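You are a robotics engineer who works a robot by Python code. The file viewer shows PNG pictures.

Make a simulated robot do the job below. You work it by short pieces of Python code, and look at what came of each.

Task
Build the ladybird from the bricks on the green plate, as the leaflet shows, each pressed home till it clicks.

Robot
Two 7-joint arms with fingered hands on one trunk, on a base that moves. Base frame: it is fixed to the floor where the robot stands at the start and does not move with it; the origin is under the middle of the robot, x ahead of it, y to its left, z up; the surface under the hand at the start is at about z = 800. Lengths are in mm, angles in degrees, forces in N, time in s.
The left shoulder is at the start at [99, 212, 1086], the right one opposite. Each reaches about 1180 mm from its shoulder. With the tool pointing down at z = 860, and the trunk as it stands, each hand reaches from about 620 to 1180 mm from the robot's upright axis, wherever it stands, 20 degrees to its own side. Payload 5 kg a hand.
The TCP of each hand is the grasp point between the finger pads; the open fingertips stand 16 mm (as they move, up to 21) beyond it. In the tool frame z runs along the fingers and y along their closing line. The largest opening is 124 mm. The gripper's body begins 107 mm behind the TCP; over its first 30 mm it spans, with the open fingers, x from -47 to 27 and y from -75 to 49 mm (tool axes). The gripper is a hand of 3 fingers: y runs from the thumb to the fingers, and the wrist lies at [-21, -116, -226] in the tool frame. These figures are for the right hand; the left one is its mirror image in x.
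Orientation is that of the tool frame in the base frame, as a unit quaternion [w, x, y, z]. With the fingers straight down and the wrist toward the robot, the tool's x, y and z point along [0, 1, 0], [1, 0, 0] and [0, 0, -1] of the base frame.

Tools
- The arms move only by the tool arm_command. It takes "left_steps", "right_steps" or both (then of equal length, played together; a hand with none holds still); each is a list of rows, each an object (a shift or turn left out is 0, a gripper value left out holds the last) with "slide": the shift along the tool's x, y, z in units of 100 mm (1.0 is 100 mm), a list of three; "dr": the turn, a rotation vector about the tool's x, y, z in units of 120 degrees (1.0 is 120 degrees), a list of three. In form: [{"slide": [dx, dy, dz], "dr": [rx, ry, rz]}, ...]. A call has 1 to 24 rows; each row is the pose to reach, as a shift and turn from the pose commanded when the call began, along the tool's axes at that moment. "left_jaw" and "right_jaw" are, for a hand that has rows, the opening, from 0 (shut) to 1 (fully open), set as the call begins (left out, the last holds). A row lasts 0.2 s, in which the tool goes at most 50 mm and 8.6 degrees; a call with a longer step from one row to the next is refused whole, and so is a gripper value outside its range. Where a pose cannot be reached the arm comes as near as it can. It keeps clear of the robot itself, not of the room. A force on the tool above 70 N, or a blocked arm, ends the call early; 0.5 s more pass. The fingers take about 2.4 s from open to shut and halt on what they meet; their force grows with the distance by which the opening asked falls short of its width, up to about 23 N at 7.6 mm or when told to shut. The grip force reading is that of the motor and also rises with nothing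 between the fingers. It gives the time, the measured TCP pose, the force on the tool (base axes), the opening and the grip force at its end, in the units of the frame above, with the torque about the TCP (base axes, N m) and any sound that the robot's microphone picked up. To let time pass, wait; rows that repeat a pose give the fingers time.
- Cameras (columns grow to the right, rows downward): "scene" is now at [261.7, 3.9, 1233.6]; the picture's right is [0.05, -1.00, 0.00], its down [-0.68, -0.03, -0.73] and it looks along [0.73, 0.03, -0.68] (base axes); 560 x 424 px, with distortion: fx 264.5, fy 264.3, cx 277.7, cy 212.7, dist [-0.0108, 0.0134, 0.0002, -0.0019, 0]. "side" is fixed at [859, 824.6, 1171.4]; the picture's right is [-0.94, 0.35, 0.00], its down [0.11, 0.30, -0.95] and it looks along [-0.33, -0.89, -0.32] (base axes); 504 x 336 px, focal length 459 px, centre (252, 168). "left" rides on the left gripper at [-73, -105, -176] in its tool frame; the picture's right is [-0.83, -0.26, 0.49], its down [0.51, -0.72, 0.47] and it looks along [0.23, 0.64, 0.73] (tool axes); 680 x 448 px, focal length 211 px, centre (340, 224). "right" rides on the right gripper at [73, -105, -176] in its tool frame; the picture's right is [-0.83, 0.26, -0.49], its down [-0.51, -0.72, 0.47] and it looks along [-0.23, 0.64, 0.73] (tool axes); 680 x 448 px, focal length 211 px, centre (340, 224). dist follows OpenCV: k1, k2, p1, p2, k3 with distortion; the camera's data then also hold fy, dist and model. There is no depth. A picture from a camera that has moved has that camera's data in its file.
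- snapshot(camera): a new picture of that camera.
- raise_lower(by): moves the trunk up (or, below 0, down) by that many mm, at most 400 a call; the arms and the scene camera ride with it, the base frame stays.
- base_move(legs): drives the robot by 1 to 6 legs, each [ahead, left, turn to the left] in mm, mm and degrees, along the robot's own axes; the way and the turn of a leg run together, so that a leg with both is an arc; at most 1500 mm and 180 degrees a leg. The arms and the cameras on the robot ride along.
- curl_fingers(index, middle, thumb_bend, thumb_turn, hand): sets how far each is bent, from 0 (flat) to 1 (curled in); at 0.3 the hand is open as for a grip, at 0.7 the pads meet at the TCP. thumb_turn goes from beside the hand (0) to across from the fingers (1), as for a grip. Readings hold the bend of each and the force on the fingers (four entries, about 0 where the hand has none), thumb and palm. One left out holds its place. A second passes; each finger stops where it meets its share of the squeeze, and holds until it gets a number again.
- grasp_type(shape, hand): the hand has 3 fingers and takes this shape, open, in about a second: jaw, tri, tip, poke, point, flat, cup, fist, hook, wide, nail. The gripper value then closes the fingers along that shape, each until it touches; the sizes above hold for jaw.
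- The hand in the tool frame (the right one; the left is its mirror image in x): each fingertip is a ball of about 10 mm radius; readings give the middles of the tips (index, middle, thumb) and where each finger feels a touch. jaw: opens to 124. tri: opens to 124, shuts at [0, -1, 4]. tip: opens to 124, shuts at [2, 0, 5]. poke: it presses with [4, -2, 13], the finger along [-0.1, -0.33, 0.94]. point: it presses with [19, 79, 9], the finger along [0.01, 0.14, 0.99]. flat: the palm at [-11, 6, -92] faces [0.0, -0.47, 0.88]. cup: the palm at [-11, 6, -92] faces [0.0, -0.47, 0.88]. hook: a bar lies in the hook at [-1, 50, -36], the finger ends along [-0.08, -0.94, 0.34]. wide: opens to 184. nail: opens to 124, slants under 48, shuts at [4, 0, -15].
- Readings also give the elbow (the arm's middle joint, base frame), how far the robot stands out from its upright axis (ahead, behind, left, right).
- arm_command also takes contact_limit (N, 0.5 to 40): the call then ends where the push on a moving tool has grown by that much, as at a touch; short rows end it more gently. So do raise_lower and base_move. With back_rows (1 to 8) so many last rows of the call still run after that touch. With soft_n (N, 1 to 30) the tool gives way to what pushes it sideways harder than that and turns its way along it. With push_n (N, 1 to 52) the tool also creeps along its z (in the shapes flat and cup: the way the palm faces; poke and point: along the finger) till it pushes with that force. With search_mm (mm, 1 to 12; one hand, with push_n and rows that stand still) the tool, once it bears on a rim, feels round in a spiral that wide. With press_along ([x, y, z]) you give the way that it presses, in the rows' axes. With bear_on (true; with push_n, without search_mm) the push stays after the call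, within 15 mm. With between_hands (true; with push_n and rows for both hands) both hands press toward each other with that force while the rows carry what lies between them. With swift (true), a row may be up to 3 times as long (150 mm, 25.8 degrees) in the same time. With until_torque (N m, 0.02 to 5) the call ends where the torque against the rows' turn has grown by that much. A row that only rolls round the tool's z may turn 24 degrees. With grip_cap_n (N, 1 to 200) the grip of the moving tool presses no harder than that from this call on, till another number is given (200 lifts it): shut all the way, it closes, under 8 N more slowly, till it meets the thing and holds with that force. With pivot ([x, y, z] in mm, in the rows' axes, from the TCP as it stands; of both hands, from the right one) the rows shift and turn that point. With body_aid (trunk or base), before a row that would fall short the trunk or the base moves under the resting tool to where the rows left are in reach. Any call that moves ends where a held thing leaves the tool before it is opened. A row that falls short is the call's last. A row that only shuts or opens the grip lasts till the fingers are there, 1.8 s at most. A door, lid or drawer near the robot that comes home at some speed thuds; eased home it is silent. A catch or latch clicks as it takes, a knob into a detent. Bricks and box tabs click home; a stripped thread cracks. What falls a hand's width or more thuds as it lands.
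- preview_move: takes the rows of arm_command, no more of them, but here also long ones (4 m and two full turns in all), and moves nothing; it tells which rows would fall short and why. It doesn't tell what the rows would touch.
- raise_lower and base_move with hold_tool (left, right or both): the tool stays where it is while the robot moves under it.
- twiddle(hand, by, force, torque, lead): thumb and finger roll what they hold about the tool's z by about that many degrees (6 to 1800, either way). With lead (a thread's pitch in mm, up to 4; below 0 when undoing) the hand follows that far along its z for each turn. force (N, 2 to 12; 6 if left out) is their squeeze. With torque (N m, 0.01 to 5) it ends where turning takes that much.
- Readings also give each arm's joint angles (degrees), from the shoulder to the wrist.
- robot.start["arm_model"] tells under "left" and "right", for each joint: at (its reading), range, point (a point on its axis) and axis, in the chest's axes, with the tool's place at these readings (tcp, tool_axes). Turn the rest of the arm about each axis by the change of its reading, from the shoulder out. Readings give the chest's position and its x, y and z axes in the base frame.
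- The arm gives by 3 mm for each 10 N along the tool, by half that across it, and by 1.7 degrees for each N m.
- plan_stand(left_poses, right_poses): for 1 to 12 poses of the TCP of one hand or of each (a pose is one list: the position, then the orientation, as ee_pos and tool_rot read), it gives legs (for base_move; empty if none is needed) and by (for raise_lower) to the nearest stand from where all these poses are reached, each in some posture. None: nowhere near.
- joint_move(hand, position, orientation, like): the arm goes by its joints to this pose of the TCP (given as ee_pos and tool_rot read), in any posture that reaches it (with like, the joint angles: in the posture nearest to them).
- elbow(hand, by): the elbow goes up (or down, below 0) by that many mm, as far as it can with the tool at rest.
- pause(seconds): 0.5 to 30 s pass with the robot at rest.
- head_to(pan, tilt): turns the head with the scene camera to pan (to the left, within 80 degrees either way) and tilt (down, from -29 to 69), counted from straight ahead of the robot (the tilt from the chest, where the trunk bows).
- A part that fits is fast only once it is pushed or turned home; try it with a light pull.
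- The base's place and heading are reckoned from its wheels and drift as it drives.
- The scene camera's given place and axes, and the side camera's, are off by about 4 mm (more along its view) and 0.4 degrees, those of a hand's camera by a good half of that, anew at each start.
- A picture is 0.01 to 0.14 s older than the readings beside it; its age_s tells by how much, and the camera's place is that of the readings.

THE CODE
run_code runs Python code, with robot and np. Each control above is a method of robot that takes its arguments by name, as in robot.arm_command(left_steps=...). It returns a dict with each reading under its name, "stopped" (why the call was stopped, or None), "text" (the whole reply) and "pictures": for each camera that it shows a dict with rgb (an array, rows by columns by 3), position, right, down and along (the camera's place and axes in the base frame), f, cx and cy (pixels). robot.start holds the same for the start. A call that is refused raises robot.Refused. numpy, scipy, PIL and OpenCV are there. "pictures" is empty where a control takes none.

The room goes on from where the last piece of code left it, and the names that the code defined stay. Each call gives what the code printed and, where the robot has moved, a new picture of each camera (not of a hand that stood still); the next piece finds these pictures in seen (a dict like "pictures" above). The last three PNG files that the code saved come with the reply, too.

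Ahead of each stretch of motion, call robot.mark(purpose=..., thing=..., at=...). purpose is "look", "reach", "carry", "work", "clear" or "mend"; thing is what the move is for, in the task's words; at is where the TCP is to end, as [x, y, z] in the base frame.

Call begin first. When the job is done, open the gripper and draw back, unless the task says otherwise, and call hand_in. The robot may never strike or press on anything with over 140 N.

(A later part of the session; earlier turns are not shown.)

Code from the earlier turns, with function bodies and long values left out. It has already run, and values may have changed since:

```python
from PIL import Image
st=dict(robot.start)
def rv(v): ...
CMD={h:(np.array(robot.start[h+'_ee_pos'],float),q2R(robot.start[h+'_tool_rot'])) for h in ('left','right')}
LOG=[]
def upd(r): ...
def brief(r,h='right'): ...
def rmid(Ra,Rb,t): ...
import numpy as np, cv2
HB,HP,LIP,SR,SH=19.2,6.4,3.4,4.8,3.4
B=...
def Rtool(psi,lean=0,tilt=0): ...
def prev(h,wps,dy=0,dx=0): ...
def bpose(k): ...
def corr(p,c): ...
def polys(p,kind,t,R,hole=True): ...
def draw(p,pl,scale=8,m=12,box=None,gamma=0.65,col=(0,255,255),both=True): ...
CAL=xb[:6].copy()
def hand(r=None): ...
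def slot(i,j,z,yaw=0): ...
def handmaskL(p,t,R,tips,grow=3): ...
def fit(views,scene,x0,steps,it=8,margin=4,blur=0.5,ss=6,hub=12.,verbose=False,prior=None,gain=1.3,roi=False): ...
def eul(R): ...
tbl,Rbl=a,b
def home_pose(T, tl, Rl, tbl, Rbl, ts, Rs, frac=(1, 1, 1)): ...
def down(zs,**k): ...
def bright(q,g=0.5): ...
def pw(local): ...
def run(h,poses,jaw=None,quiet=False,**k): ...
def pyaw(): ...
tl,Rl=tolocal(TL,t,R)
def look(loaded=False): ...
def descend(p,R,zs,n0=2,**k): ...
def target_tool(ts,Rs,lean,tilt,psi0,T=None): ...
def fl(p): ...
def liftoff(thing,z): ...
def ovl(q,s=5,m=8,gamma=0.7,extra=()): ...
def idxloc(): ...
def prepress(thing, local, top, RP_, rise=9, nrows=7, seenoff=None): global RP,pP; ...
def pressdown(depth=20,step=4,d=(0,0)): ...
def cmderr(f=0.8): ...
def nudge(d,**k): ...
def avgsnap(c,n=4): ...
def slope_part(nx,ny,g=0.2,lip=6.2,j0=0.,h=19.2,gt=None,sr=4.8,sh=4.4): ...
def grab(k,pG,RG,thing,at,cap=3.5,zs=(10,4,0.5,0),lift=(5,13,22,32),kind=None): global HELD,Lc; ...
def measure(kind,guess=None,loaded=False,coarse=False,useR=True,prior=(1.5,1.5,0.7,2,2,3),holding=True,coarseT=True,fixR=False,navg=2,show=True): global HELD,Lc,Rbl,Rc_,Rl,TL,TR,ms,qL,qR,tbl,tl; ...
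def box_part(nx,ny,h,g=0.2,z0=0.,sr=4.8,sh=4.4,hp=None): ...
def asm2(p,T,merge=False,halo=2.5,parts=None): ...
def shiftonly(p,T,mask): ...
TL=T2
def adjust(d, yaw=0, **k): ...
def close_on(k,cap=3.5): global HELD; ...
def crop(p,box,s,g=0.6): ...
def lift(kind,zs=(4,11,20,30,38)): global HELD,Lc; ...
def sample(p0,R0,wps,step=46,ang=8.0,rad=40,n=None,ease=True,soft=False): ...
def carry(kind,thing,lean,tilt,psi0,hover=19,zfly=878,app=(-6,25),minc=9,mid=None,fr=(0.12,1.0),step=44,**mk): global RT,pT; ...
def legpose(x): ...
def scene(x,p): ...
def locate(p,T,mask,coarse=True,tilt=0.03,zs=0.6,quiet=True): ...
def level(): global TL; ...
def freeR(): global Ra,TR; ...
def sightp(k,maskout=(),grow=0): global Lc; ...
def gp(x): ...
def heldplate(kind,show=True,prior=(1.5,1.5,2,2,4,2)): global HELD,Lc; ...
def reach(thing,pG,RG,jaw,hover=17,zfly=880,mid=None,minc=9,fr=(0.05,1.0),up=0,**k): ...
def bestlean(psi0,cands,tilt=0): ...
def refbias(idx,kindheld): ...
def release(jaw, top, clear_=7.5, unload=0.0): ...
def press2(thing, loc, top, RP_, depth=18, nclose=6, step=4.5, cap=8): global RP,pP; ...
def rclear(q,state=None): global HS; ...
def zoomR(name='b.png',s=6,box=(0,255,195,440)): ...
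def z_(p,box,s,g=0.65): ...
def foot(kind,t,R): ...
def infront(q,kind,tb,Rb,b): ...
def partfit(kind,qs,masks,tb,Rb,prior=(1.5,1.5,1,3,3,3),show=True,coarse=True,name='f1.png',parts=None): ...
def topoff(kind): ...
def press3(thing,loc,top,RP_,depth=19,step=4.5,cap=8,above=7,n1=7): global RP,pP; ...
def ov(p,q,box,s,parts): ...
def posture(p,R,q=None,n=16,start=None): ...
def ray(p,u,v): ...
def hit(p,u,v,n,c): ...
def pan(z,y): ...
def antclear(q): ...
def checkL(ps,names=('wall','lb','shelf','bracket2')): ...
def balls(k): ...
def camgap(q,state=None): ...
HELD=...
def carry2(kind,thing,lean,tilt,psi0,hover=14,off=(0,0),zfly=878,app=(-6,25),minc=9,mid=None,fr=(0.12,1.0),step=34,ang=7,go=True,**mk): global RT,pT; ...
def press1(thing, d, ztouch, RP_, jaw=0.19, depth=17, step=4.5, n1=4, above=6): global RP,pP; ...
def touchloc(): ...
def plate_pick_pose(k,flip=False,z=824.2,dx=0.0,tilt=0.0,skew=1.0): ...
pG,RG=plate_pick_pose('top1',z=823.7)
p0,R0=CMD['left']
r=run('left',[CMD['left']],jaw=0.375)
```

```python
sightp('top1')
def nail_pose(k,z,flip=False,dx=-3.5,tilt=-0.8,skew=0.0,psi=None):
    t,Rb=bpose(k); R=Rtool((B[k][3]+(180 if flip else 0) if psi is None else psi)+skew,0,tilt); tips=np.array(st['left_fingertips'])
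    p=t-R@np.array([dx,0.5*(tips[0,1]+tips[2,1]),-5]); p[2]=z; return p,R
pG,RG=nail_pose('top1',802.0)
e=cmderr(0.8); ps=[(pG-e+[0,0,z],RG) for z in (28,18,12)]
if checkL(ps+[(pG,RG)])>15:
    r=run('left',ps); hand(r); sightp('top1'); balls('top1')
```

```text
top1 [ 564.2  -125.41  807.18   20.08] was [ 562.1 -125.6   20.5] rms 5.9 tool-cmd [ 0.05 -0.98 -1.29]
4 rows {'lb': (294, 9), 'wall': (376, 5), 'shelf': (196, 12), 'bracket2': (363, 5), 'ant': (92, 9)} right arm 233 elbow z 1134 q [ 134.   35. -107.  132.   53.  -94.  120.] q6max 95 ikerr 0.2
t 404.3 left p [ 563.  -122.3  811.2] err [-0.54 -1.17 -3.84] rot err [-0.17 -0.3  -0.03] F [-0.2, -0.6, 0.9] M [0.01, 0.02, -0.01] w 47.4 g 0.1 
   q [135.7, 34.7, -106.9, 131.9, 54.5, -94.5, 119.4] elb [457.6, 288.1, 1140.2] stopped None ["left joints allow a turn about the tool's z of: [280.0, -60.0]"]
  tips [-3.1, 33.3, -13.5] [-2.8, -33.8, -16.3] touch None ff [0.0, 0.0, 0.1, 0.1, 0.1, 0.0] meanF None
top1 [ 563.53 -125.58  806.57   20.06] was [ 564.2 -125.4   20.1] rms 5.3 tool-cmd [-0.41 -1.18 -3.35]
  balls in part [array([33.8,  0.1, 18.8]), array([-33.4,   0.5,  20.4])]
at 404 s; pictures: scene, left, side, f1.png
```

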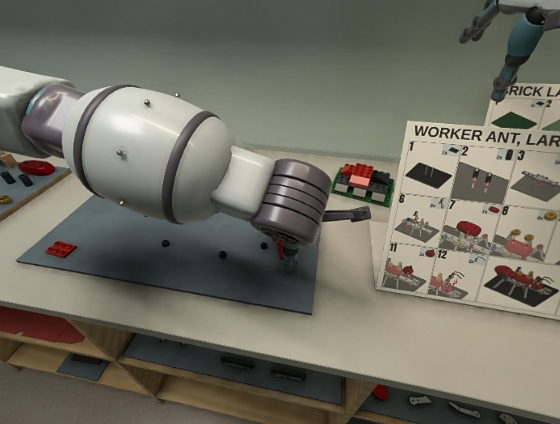

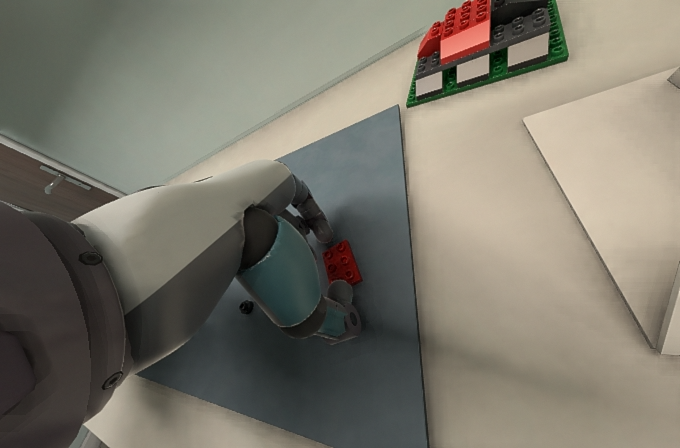

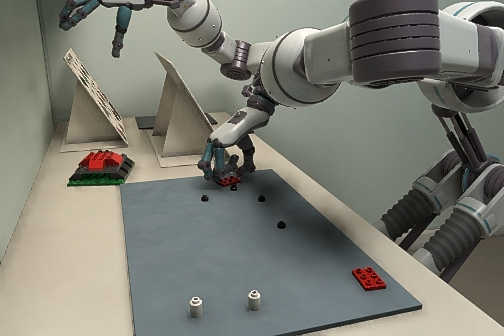

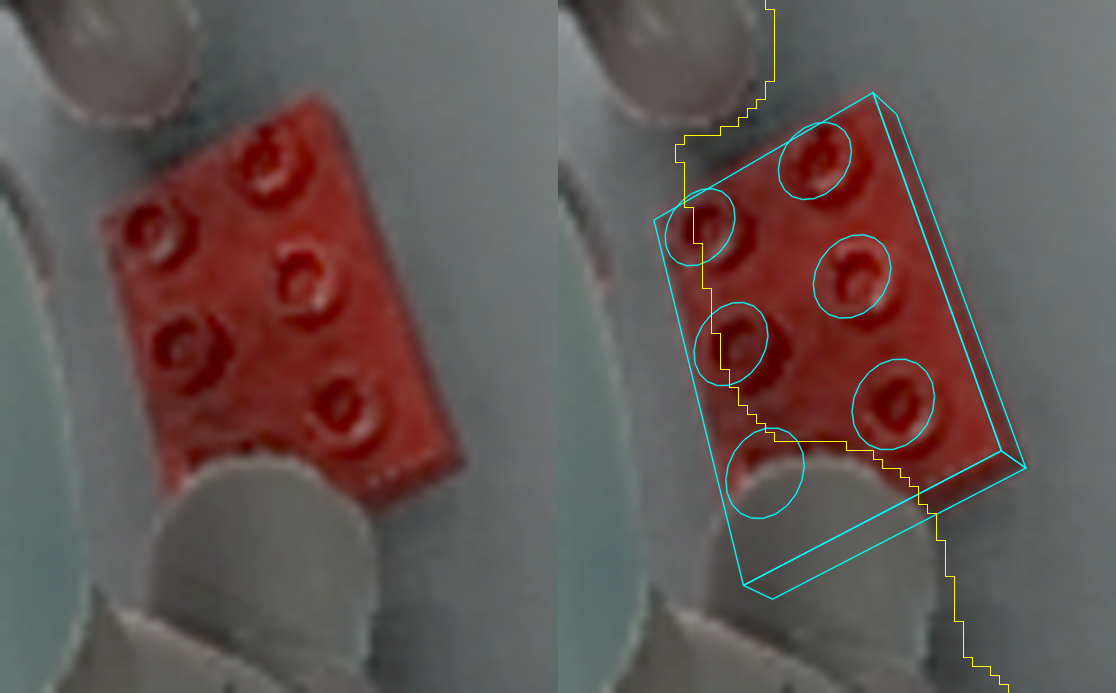

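```python
p0,R0=CMD['left']; r=run('left',[(p0-[0,0,z],R0) for z in (4,7,9)]); hand(r); balls('top1')
Image.fromarray(z_(avgsnap('left',2),(295,215,385,320),8)).save('a.png')
```

```text
t 405.4 left p [ 564.3 -123.   804.2] err [ 0.76 -1.87 -1.84] rot err [-0.17 -0.3  -0.03] F [0.4, 0.5, 0.2] M [0.03, 0.02, -0.02] w 47.9 g 0.1 
   q [134.8, 34.5, -107.3, 131.7, 53.5, -94.4, 119.7] elb [458.4, 286.7, 1134.6] stopped None ["left joints allow a turn about the tool's z of: [280.0, -60.0]"]
  tips [-3.1, 33.3, -13.5] [-2.8, -33.8, -16.3] touch [[-8.4, 28.9, -3.8], None, None] ff [0.8, 0.1, 0.1, 0.0, 0.0, 0.1] meanF None
  balls in part [array([34.4, -0.1, 11.9]), array([-32.8,   0.2,  13.5])]
at 405 s; pictures: scene, left, side, a.png
```

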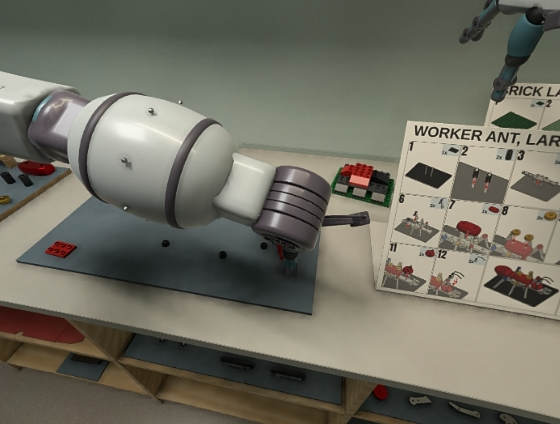

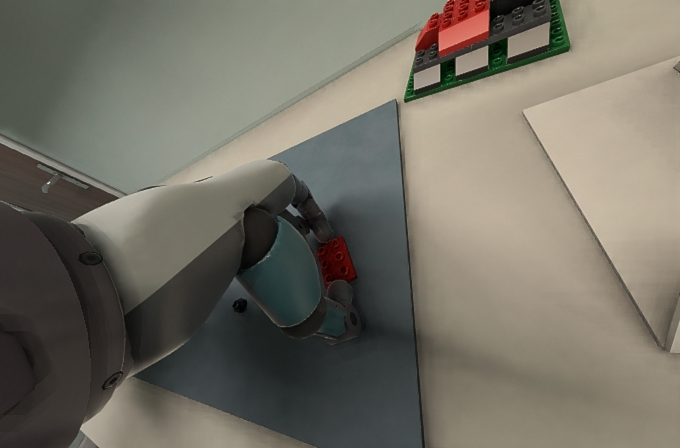

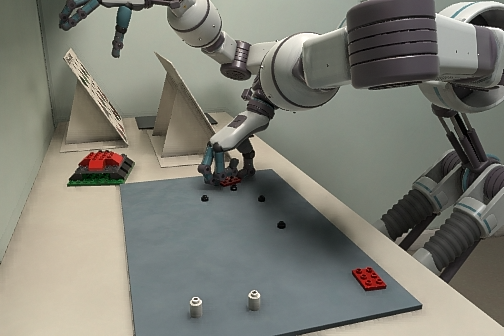

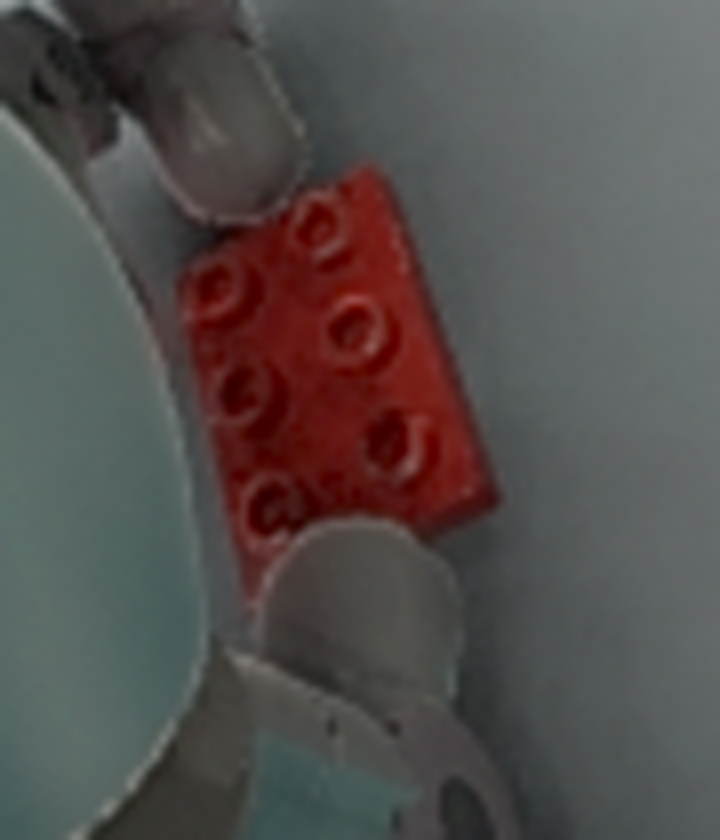

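```python
sightp('top1'); r,mid=close_on('top1',3.5); balls('top1')
Image.fromarray(z_(avgsnap('left',2),(295,215,385,320),8)).save('a.png')
```

```text
top1 [ 564.88 -124.34  807.34   20.15] was [ 563.5 -125.6   20.1] rms 5.3 tool-cmd [ 0.22 -1.25 -1.26]
t 406.5 left p [ 562.9 -123.1  804.7] err [-0.64 -1.97 -1.34] rot err [-0.17 -0.3  -0.03] F [0.7, 0.1, 0.2] M [-0.02, -0.03, -0.03] w 40.8 g 3.7 
   q [134.9, 34.6, -107.2, 131.8, 53.5, -94.4, 119.7] elb [457.2, 285.2, 1138.4] stopped None ["left joints allow a turn about the tool's z of: [280.0, -60.0]"]
  tips [-3.4, 30.0, -14.4] [-2.5, -32.2, -16.1] touch [[-1.9, 24.0, -7.9], None, [0.4, -24.8, -8.0]] ff [3.3, 0.0, 0.0, 0.1, 3.4, 0.0] meanF [-0.24, 0.07, 0.82]
held at [-2.69  1.03 -2.28] tips mid [ -2.95  -1.1  -15.25] apart 62.2
  balls in part [array([28.7, -0.7, 12.6]), array([-33.5,   0.3,  13.2])]
at 406 s; pictures: scene, left, side, f1.png, a.png
```

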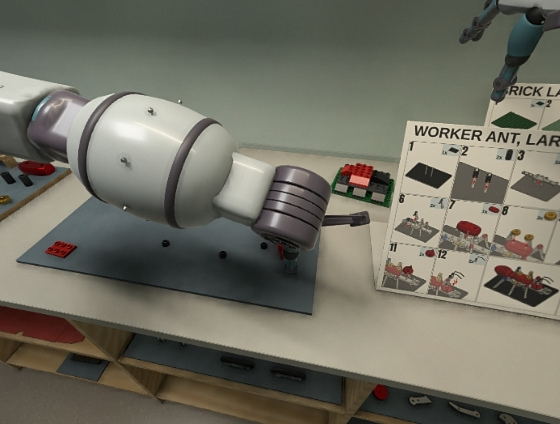

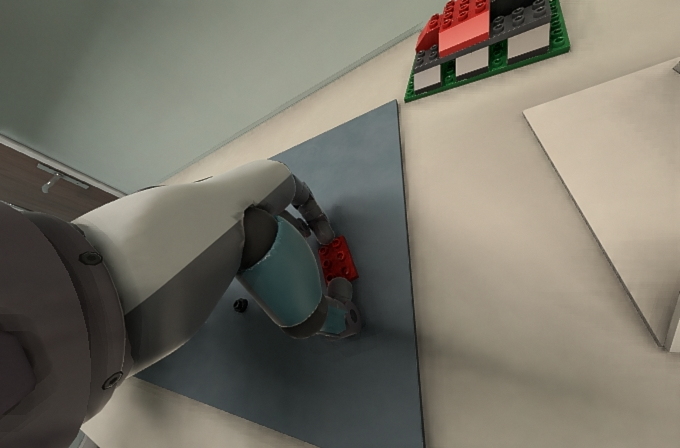

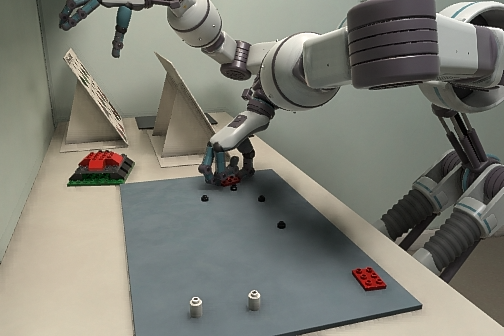

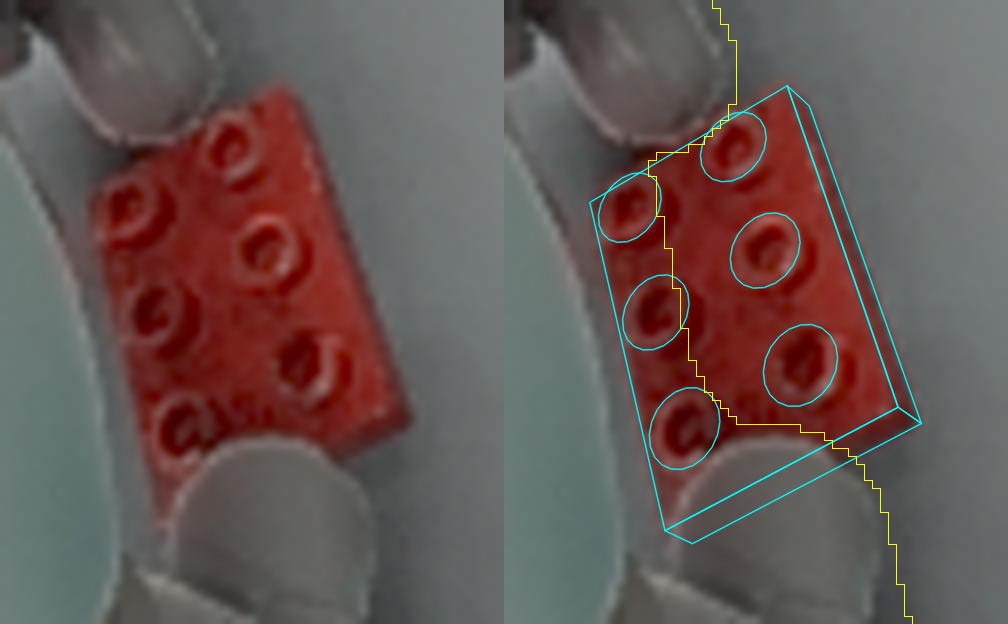

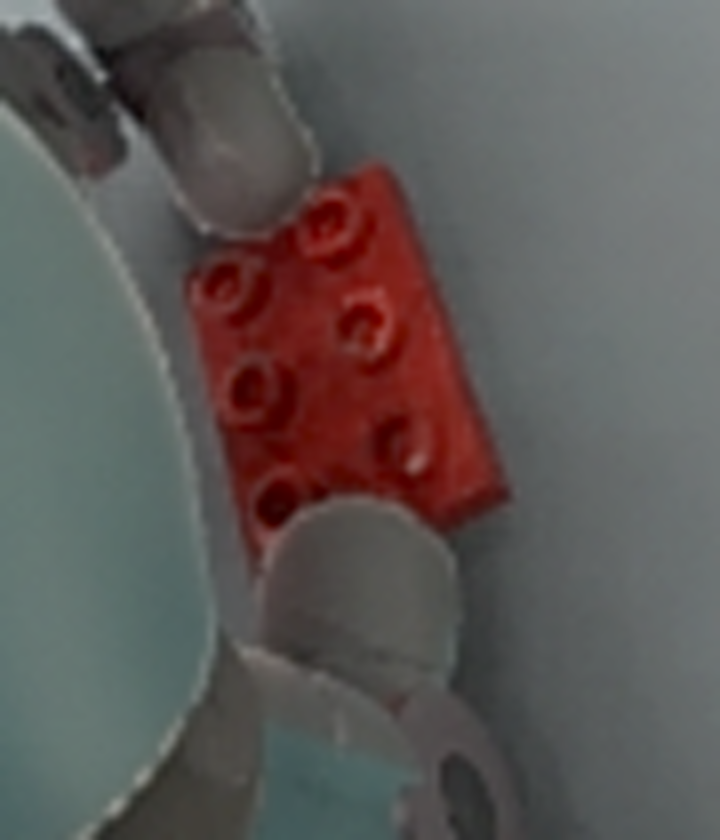

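```python
ts,Rs=slot(4.5,5,2*HB+HP,0)
robot.mark(purpose='carry',thing='red 2x3 plate (first)',at=fl(pw(ts)+[0,0,4]))
HELD=(np.array([-3.0,-0.4,-2.3]),HELD[1]); H0=HELD
p0,R0=CMD['left']; r=run('left',[(p0+[0,0,z],R0) for z in (1.5,4,8,14,20)]); hand(r)
Lc=look(); Lc['rgb']=avgsnap('left',3)['rgb']; t,R=Lc['tool']; pL=corr(Lc,CAL)
Image.fromarray(draw(pL,polys(pL,'top',t+R@HELD[0],R@HELD[1]),8,10,gamma=0.55)).save('a.png')
```

```text
t 407.9 left p [ 563.3 -124.   825.5] err [-0.24 -2.87 -0.54] rot err [-0.17 -0.3  -0.03] F [0.3, -0.1, 0.5] M [-0.02, -0.04, 0.01] w 40.3 g 3.3 
   q [136.9, 34.8, -106.1, 132.1, 56.1, -94.8, 119.0] elb [455.3, 286.6, 1150.4] stopped None ["left joints allow a turn about the tool's z of: [280.0, -60.0]"]
  tips [-3.4, 30.0, -14.4] [-2.5, -32.2, -16.1] touch [[2.0, 24.2, -6.0], None, [1.8, -24.5, -6.0]] ff [2.8, 0.0, 0.0, 0.0, 2.9, 0.0] meanF None
at 408 s; pictures: scene, left, side, a.png
```

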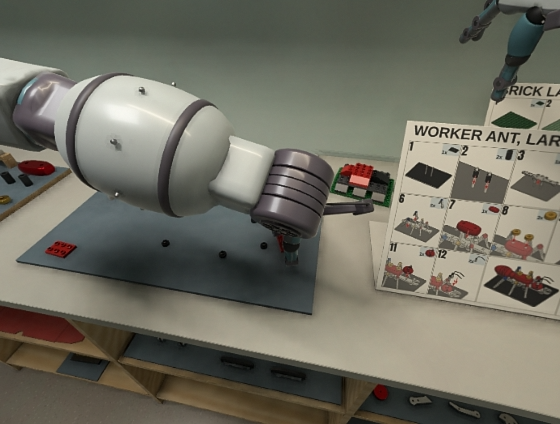

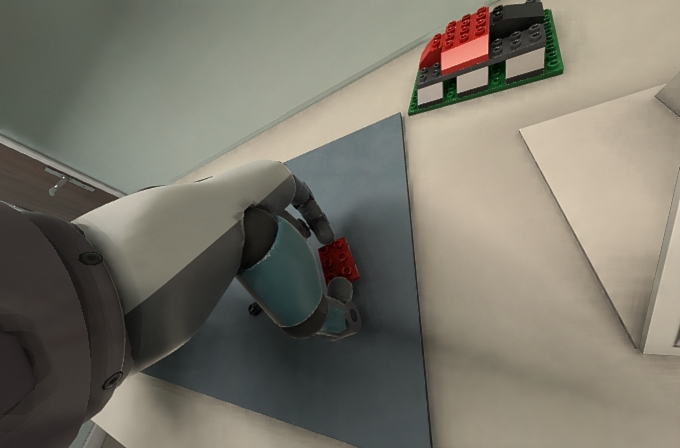

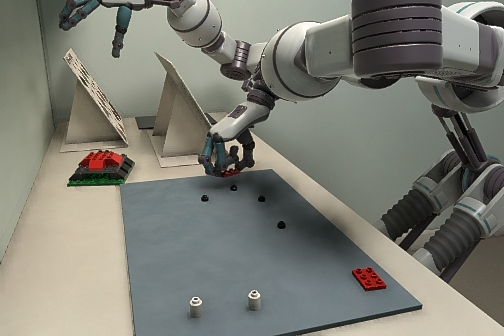

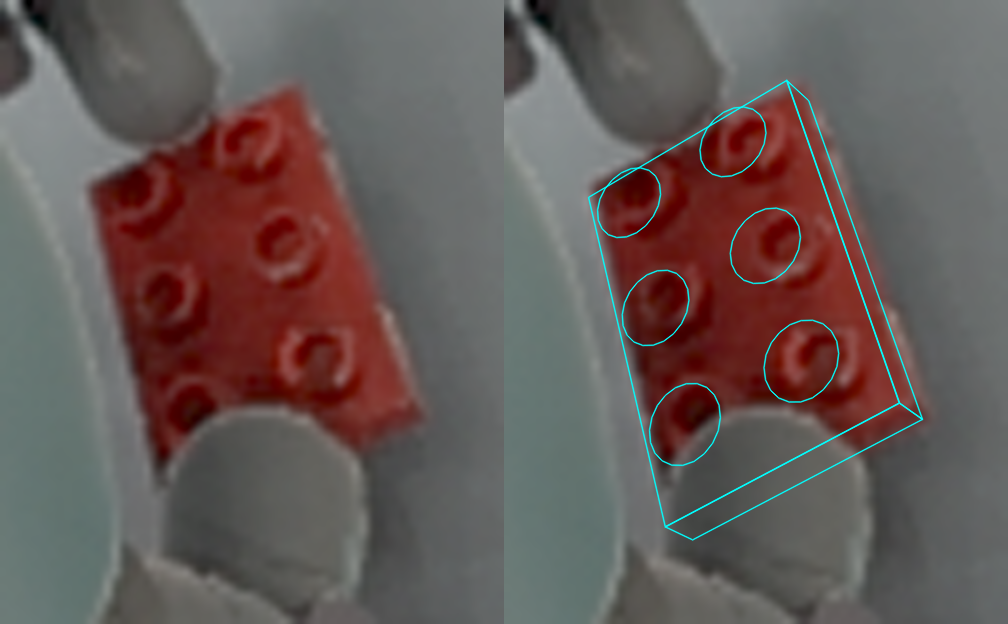

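```python
def heldswing(kind,angs=(0,8,16,24),piv=(2,0,-6),prior=(1,1.2,0.6,1.2,6,2),grow=0):
    global HELD,Lc
    Lc=look(); Lc['rgb']=avgsnap('left',4)['rgb']; t,R=Lc['tool']; pL=corr(Lc,CAL); m=handmaskL(pL,t,R,Lc['tips'],grow); pb=bright(pL,0.7); piv=np.array(piv,float); out=[]
    for a in angs:
        def gp(x):
            dR=rv(np.radians([x[3],a+x[4],x[5]])); return t+R@(piv+x[:3]+dR@(H0[0]-piv)),R@dR@H0[1]
        x,e,s_=fit([(pb,m)],lambda x,p:polys(p,kind,*gp(x)),np.zeros(6),[.4,.4,.4,.8,1,.8],blur=0.7,it=10,ss=3,hub=25,margin=3,prior=prior)
        print(a,x.round(1),'angle',round(a+x[4],1),'rms',round(e,2)); out.append((e,gp(x)))
    tb,Rb=min(out,key=lambda o:o[0])[1]; HELD=(R.T@(tb-t),R.T@Rb); print('HELD',HELD[0],eul(Rb))
    pl=polys(pL,kind,tb,Rb); Image.fromarray(draw(pL,pl,8,10,gamma=0.55)).save('a.png')
heldswing('top',angs=(-6,0,6,12,18))
```

```text
-6 [-0.2  1.   0.3  0.3 17.2 -0.9] angle 11.2 rms 6.58
0 [-0.4  0.7 -0.1  0.3 10.9 -0.8] angle 10.9 rms 6.59
6 [-0.3  1.   0.6  0.2  4.1 -0.9] angle 10.1 rms 6.62
12 [-0.4  0.9  0.3  0.4 -1.6 -0.9] angle 10.4 rms 6.61
18 [-0.4  1.   0.3  0.2 -7.3 -0.7] angle 10.7 rms 6.58
HELD [-2.61  0.6  -1.15] [10.51  2.07 20.99]
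at 408 s; pictures: a.png
```

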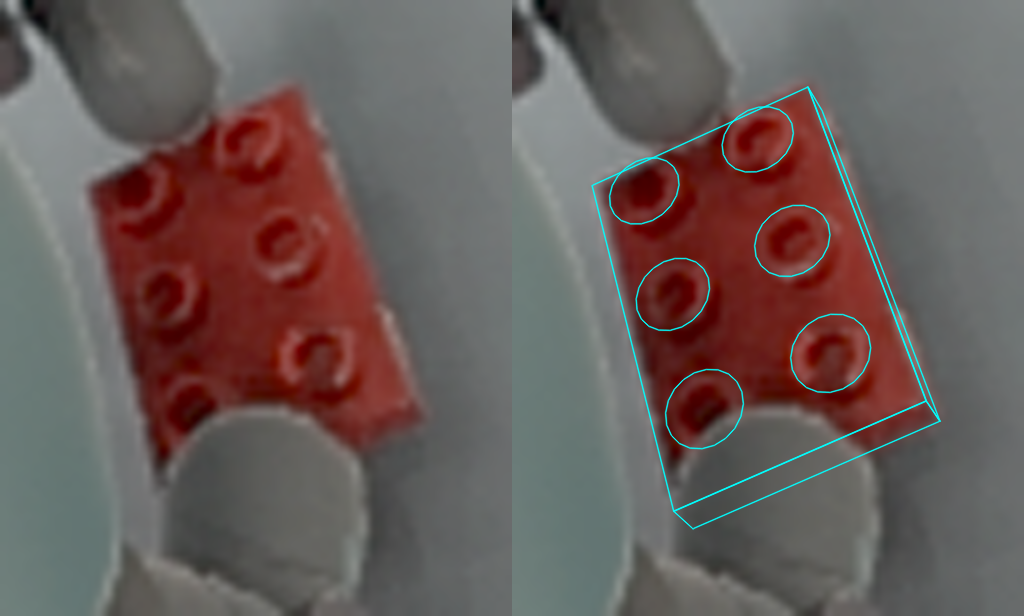

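```python
ts,Rs=slot(4.5,3,2*HB+HP,0)
TL=(np.array([830.5,-311.3,800.0]),TL[1])
for l in (-10,-8): carry2('top','',l,-0.8,pyaw(),hover=14,off=(0,0),app=(-10,16),zfly=880,fr=(0.25,1.0),mid=[(720,-160,0.78)],ang=6.5,go=False)
```

```text
target [ 819.89 -299.22  849.61] [ 0.93  0.49 -0.  ]
24 rows {'lb': (178, 5), 'wall': (24, 10), 'shelf': (160, 14), 'bracket2': (127, 15), 'ant': (104, 9)} right arm 157 elbow z 1075 q [125.   0. -87.  33. 125. -89. -71.] q6max 94 ikerr 0.3
NOT RUN
target [ 819.94 -299.24  849.69] [ 2.93  0.46 -0.01]
24 rows {'lb': (179, 5), 'wall': (32, 10), 'shelf': (159, 14), 'bracket2': (124, 15), 'ant': (104, 9)} right arm 157 elbow z 1076 q [125.   2. -87.  38. 125. -86. -70.] q6max 94 ikerr 0.2
NOT RUN
at 408 s; pictures: none, as the robot has not moved
```

```python
pT,RT=target_tool(ts,Rs,-9,-0.8,pyaw()); t_=prev('left',[(CMD['left'][0]+[30,0,50],rmid(CMD['left'][1],RT,0.3)),(pT+[0,0,30],RT),(pT,RT)]); print(t_)
if t_.startswith('every'): r=carry2('top','red 2x3 plate (first)',-9,-0.8,pyaw(),hover=14,off=(0,0),app=(-10,16),zfly=880,fr=(0.25,1.0),mid=[(720,-160,0.78)],ang=6.5,navg=3,coarse=True,prior=(1.5,1.5,1,4,2,2))
```

```text
every row is in reach
left fingertips at the last pose, as now bent (base frame): [[810.0, -328.0, 864.0], [842.0, -302.0, 911.0], [829.0, -269.0, 864.0]]
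target [ 819.91 -299.23  849.65] [ 1.93  0.47 -0.01]
24 rows {'lb': (179, 5), 'wall': (28, 10), 'shelf': (160, 14), 'bracket2': (125, 15), 'ant': (104, 9)} right arm 157 elbow z 1076 q [125.   1. -87.  36. 125. -87. -71.] q6max 94 ikerr 0.2
t 413.2 left p [ 818.2 -299.7  861.6] err [-1.71 -0.47 -2.05] rot err [-0.1   0.18 -0.09] F [0.3, 0.3, 0.2] M [0.01, 0.0, 0.0] w 40.3 g 3.2 
   q [123.7, 1.2, -84.2, 35.4, 122.6, -87.8, -70.5] elb [523.1, 16.8, 1073.1] stopped None ["left joints allow a turn about the tool's z of: [10.0, -200.0]"]
  tips [-3.4, 30.0, -14.4] [-2.7, -30.6, -15.5] touch [[2.3, 24.1, -6.5], None, [2.9, -23.4, -6.0]] ff [2.7, 0.0, 0.0, 0.1, 2.7, 0.0] meanF None
   plate [ 829.22 -312.17  800.07] yaw -106.20 tilt [0.13 0.19] rms 6.6
   right: plate slid [-1.48  0.88 -0.04] rms 5.8
part offset [-1.05  0.03 12.98] rot [ 6.22  0.31 -0.88] +- [0.05 0.05 0.07 0.27 0.22 0.14] rms 7.9 | tcp [-0.78  2.57 10.81]
  top offset [-1.02 -0.66 12.94]
at 413 s; pictures: scene, left, side, f1.png
```

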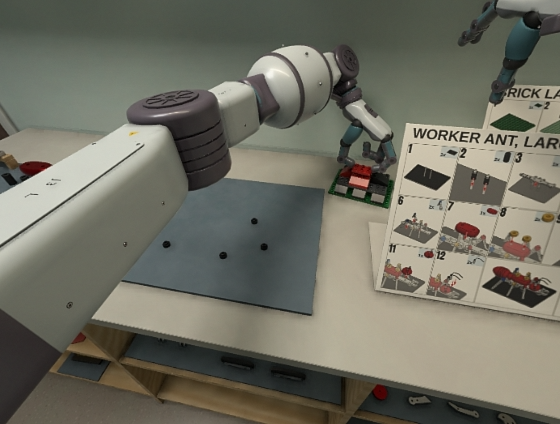

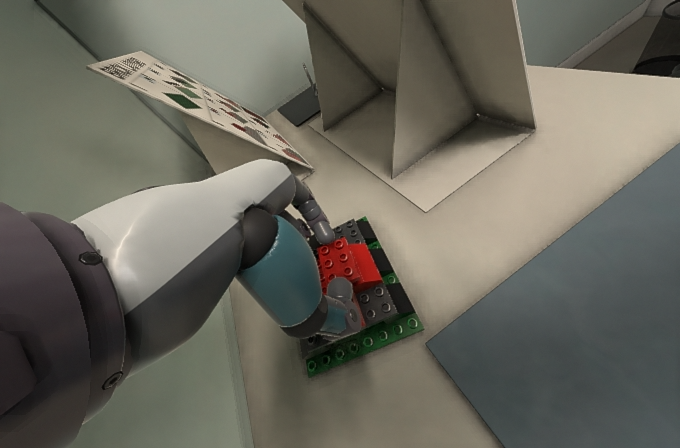

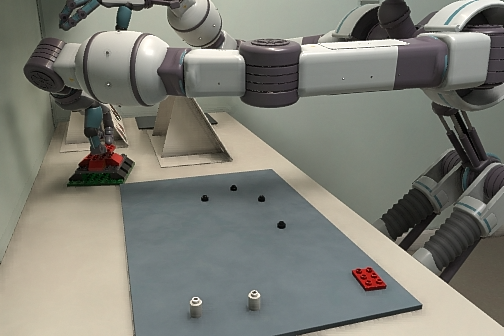

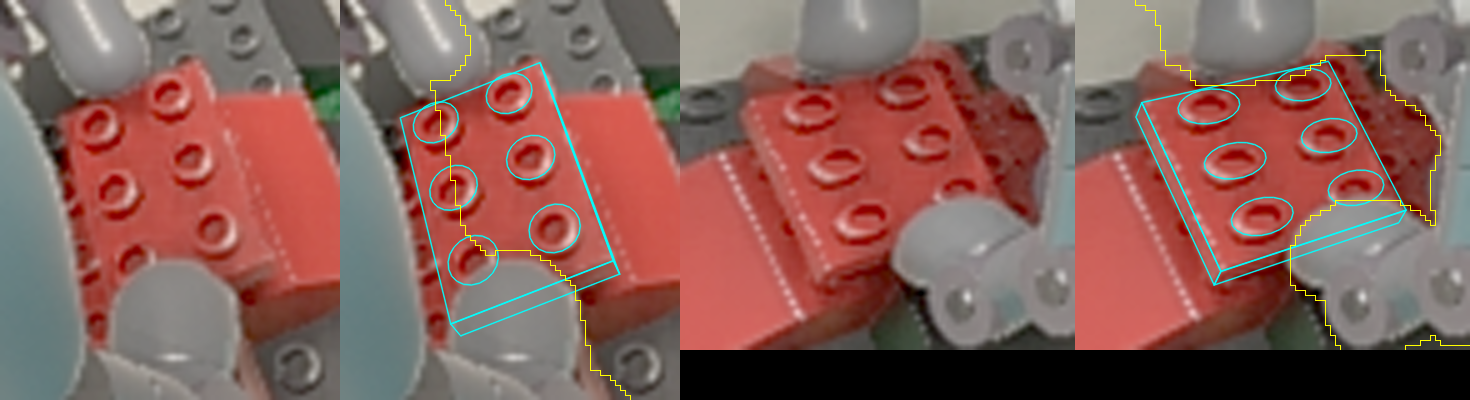

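```python
pHm,RHm=home_pose(TL,tl,Rl,tbl,Rbl,ts+[0,0.2,0],Rs,frac=(0.15,0.5,0.9))
r=down((10,7.5)); measure('top',navg=3,prior=(1.5,1.5,1,4,2,2)); refbias(9,'top')
```

```text
t 414.0 left p [ 820.7 -300.7  856.8] err [ 0.94 -0.45 -1.33] rot err [ 0.21 -0.13  0.25] F [-0.3, 0.3, 0.0] M [0.01, 0.03, -0.01] w 40.3 g 3.7 
   q [123.4, 0.4, -84.2, 33.9, 122.5, -88.1, -70.1] elb [527.0, 13.4, 1069.9] stopped None ["left joints allow a turn about the tool's z of: [10.0, -190.0]"]
  tips [-3.4, 30.0, -14.4] [-2.7, -30.6, -15.5] touch [[2.6, 24.1, -5.7], None, [2.4, -24.4, -6.0]] ff [2.7, 0.0, 0.0, 0.1, 2.7, 0.0] meanF None
  above home [ 0.94 -0.45  6.17]
   plate [ 829.72 -312.47  799.79] yaw -106.02 tilt [0.08 0.18] rms 6.5
   right: plate slid [-0.05 -0.03  0.02] rms 5.9
part offset [-0.69  1.05  8.26] rot [ 5.44  0.41 -0.25] +- [0.05 0.05 0.07 0.28 0.2  0.14] rms 7.8 | tcp [-0.52  3.55  6.07]
reference side offset [-0.04 -0.16  0.82] rot [-2.02  0.83  0.1 ] rms 5.6
at 414 s; pictures: scene, left, side, f1.png, b.png
```

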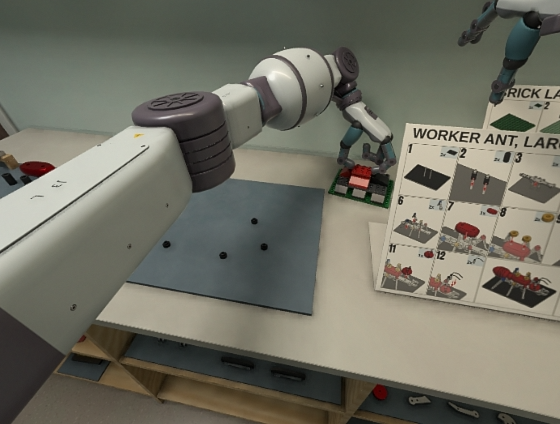

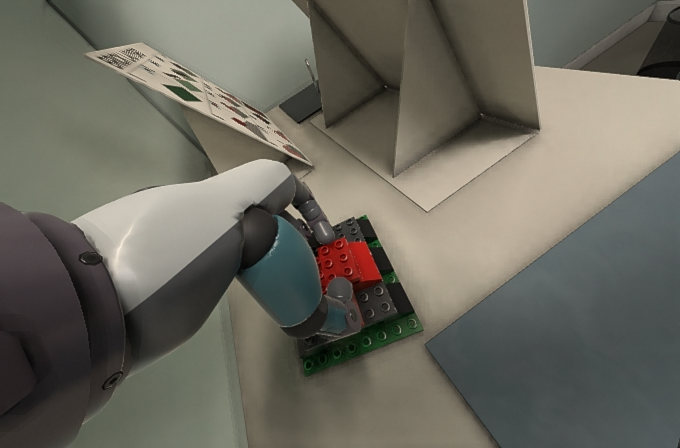

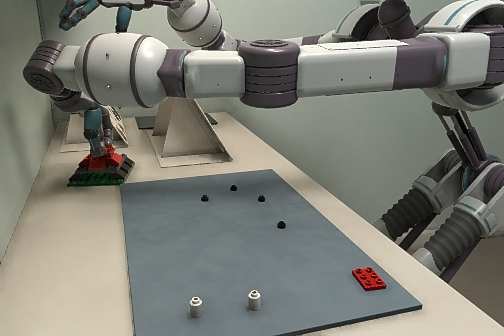

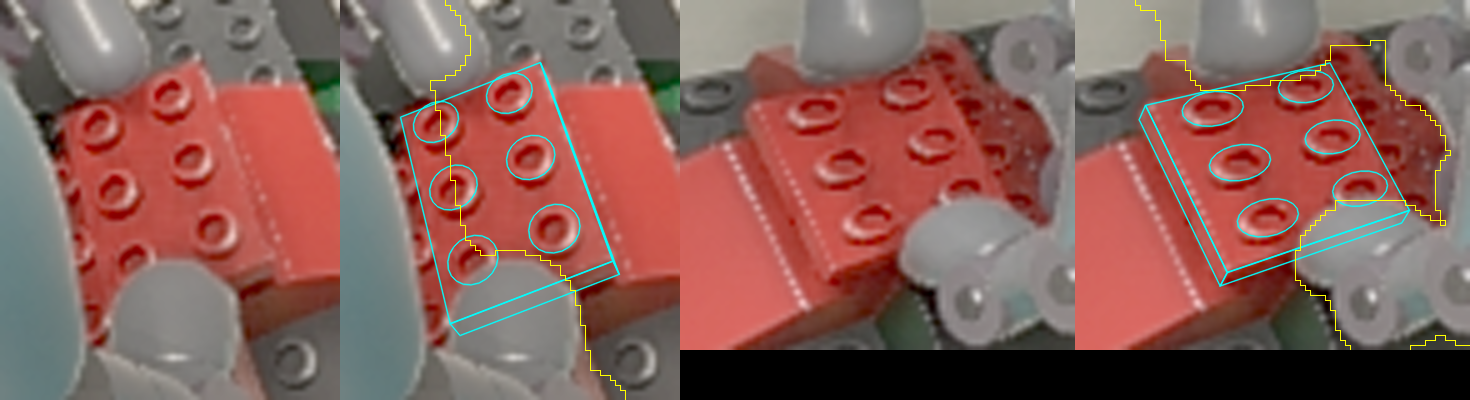

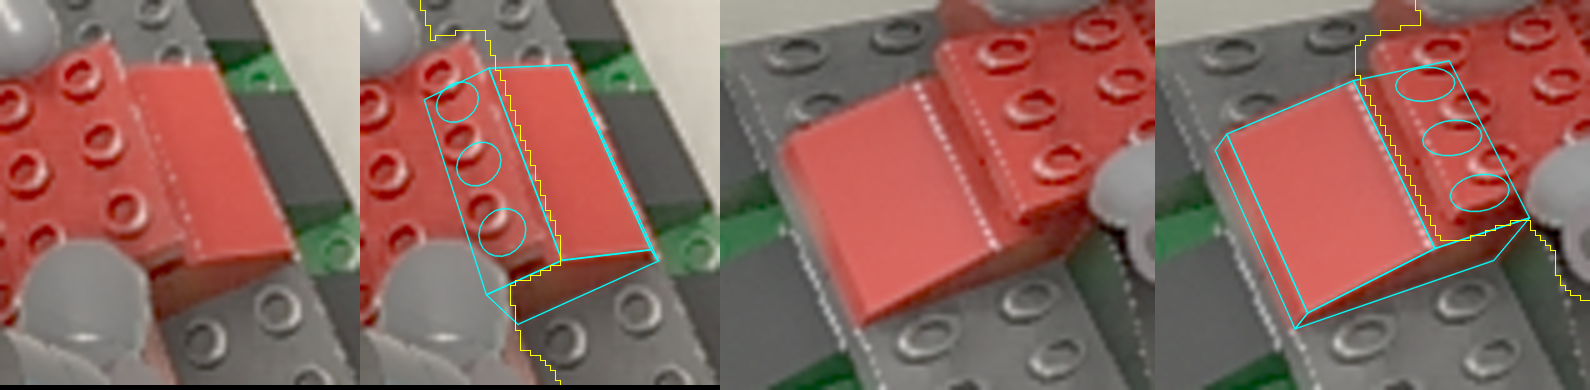

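```python
pHm,RHm=home_pose(TL,tl,Rl,tbl,Rbl,ts+[-0.05,0.3,0],Rs,frac=(0,0,0.5))
r=down((7,5.5,4.4)); measure('top',navg=3,prior=(1.5,1.5,1,5,2,2)); touchloc()
```

```text
t 414.8 left p [ 818.7 -301.6  852.3] err [-0.16 -0.94 -1.97] rot err [ 0.3  -0.15 -0.1 ] F [-1.0, -0.2, 1.0] M [0.03, -0.04, 0.01] w 40.3 g 3.8 
   q [123.2, 0.4, -84.2, 34.0, 122.3, -87.9, -70.2] elb [523.0, 12.4, 1067.9] stopped None ["left joints allow a turn about the tool's z of: [10.0, -190.0]"]
  tips [-3.4, 30.0, -14.4] [-3.5, -31.6, -15.9] touch [[1.6, 24.1, -5.6], None, [2.6, -23.5, -5.5]] ff [2.9, 0.0, 0.1, 0.0, 2.9, 0.0] meanF None
  above home [-0.16 -0.94  2.43]
   plate [ 828.66 -311.97  799.52] yaw -106.15 tilt [0.09 0.15] rms 6.7
   right: plate slid [ 0.13  0.05 -0.01] rms 5.9
part offset [0.49 0.97 4.84] rot [ 2.99  0.28 -0.07] +- [0.05 0.05 0.07 0.29 0.2  0.14] rms 7.8 | tcp [0.73 3.62 2.27]
   index touches at [24.8  5.9  7.8]
   thumb touches at [-22.8   7.3   7. ]
at 415 s; pictures: scene, left, side, f1.png
```

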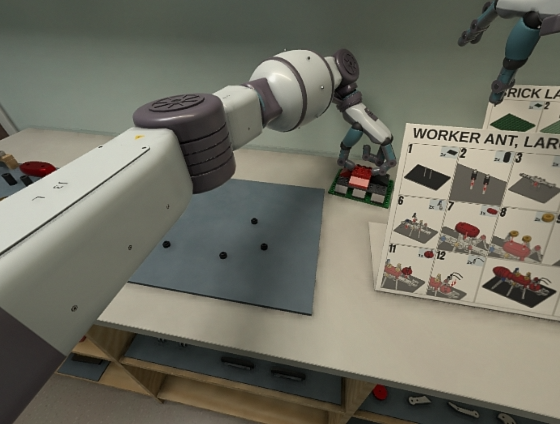

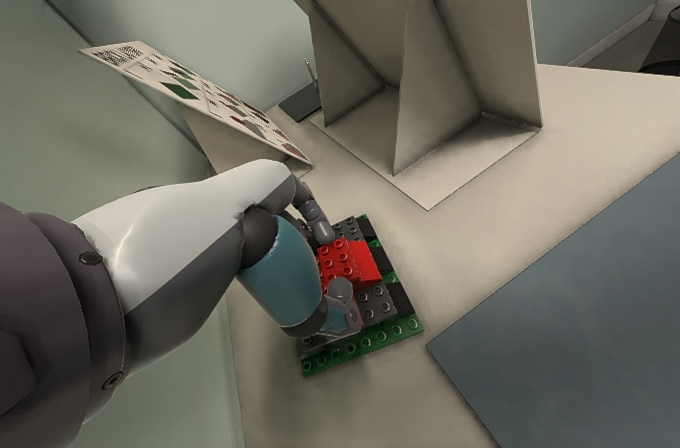

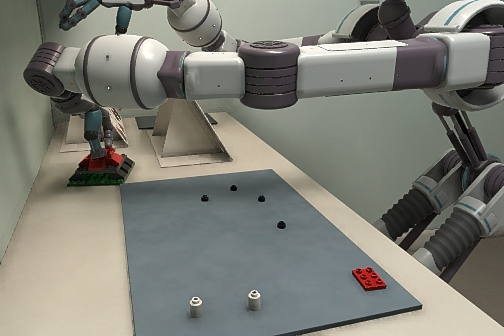

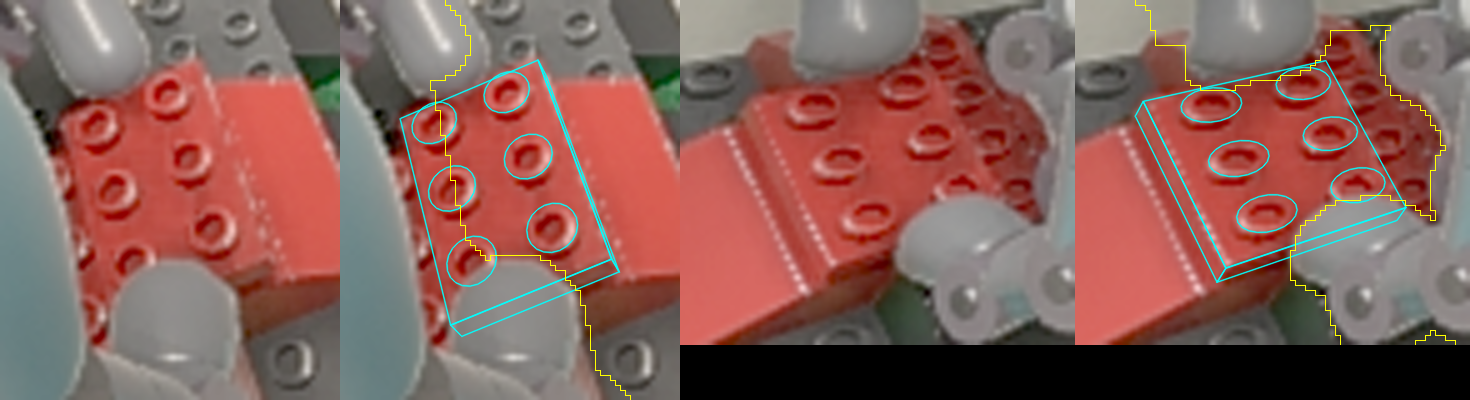

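```python
r=nudge((-0.35,-0.9,0.0)); hand(r); measure('top',navg=3,prior=(1.5,1.5,1,5,2,2))
```

```text
t 415.2 left p [ 818.6 -300.5  853.8] err [ 0.51 -0.43 -0.47] rot err [ 0.2  -0.13  0.02] F [0.7, -0.9, 0.5] M [0.0, -0.01, 0.02] w 40.3 g 3.6 
   q [123.1, 0.7, -84.2, 34.7, 122.3, -87.7, -69.8] elb [523.3, 16.6, 1067.9] stopped None ["left joints allow a turn about the tool's z of: [10.0, -190.0]"]
  tips [-3.4, 30.0, -14.4] [-2.8, -30.7, -15.4] touch [[2.1, 23.8, -5.2], None, [1.8, -24.4, -6.1]] ff [3.0, 0.1, 0.0, 0.1, 2.5, 0.1] meanF None
   plate [ 829.31 -311.63  799.87] yaw -106.12 tilt [0.08 0.16] rms 6.6
   right: plate slid [-0.16 -0.17 -0.03] rms 5.7
part offset [ 0.21 -0.23  4.74] rot [5.37 0.47 0.11] +- [0.04 0.05 0.07 0.27 0.2  0.14] rms 8.1 | tcp [0.39 2.41 2.5 ]
at 415 s; pictures: scene, side, f1.png
```

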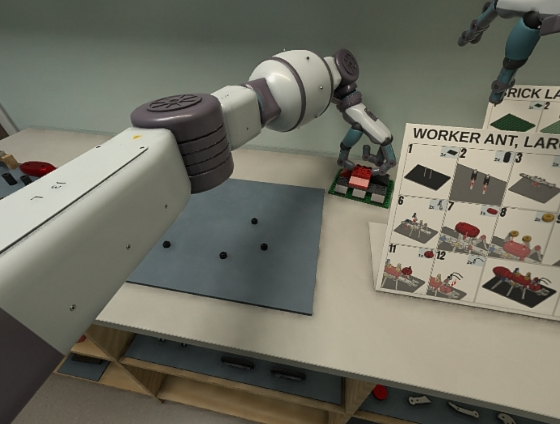

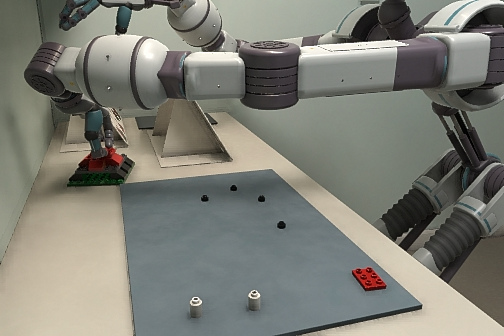

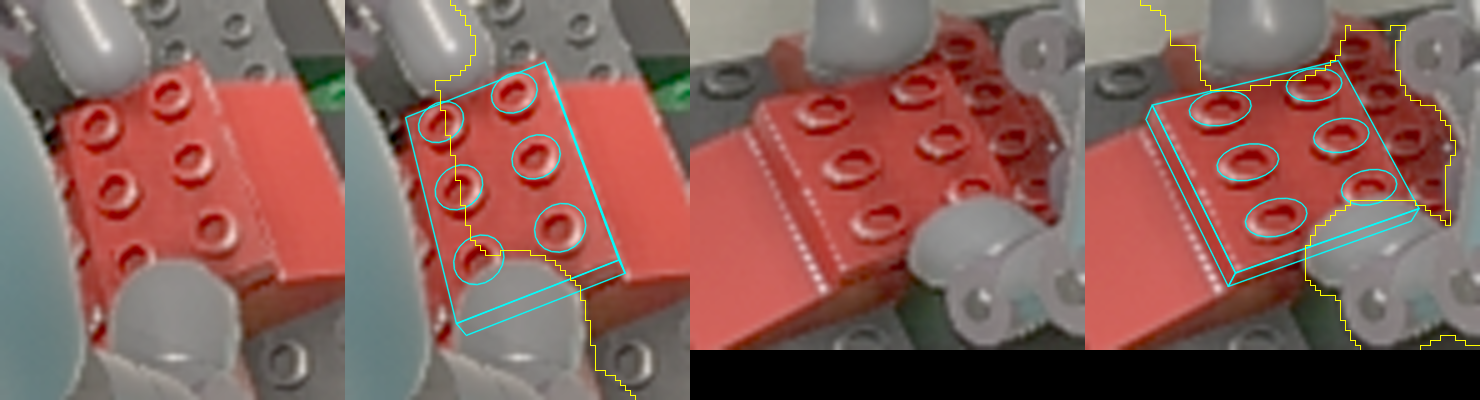

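```python
r=nudge((0,0.1,-1.5)); hand(r); measure('top',navg=3,prior=(1.5,1.5,1,5,2,2))
```

```text
t 415.7 left p [ 817.6 -299.7  851.6] err [-0.59  0.4  -1.17] rot err [ 0.2  -0.13  0.02] F [-1.4, 0.3, 1.4] M [0.02, 0.01, 0.03] w 40.3 g 3.3 
   q [123.0, 0.8, -84.2, 34.9, 122.2, -87.6, -69.7] elb [523.4, 12.5, 1068.7] stopped None ["left joints allow a turn about the tool's z of: [10.0, -190.0]"]
  tips [-3.4, 30.0, -14.4] [-2.8, -30.7, -15.4] touch [[1.7, 23.8, -5.9], None, [2.1, -23.9, -5.7]] ff [4.1, 0.0, 0.0, 0.0, 4.1, 0.0] meanF None
   plate [ 828.4  -311.31  799.22] yaw -106.24 tilt [0.1  0.18] rms 6.5
   right: plate slid [ 0.42 -0.69 -0.09] rms 5.8
part offset [ 0.24 -0.07  4.01] rot [2.78 0.93 0.06] +- [0.05 0.05 0.07 0.32 0.24 0.16] rms 8.2 | tcp [0.38 2.63 1.51]
at 416 s; pictures: scene, side, f1.png
```

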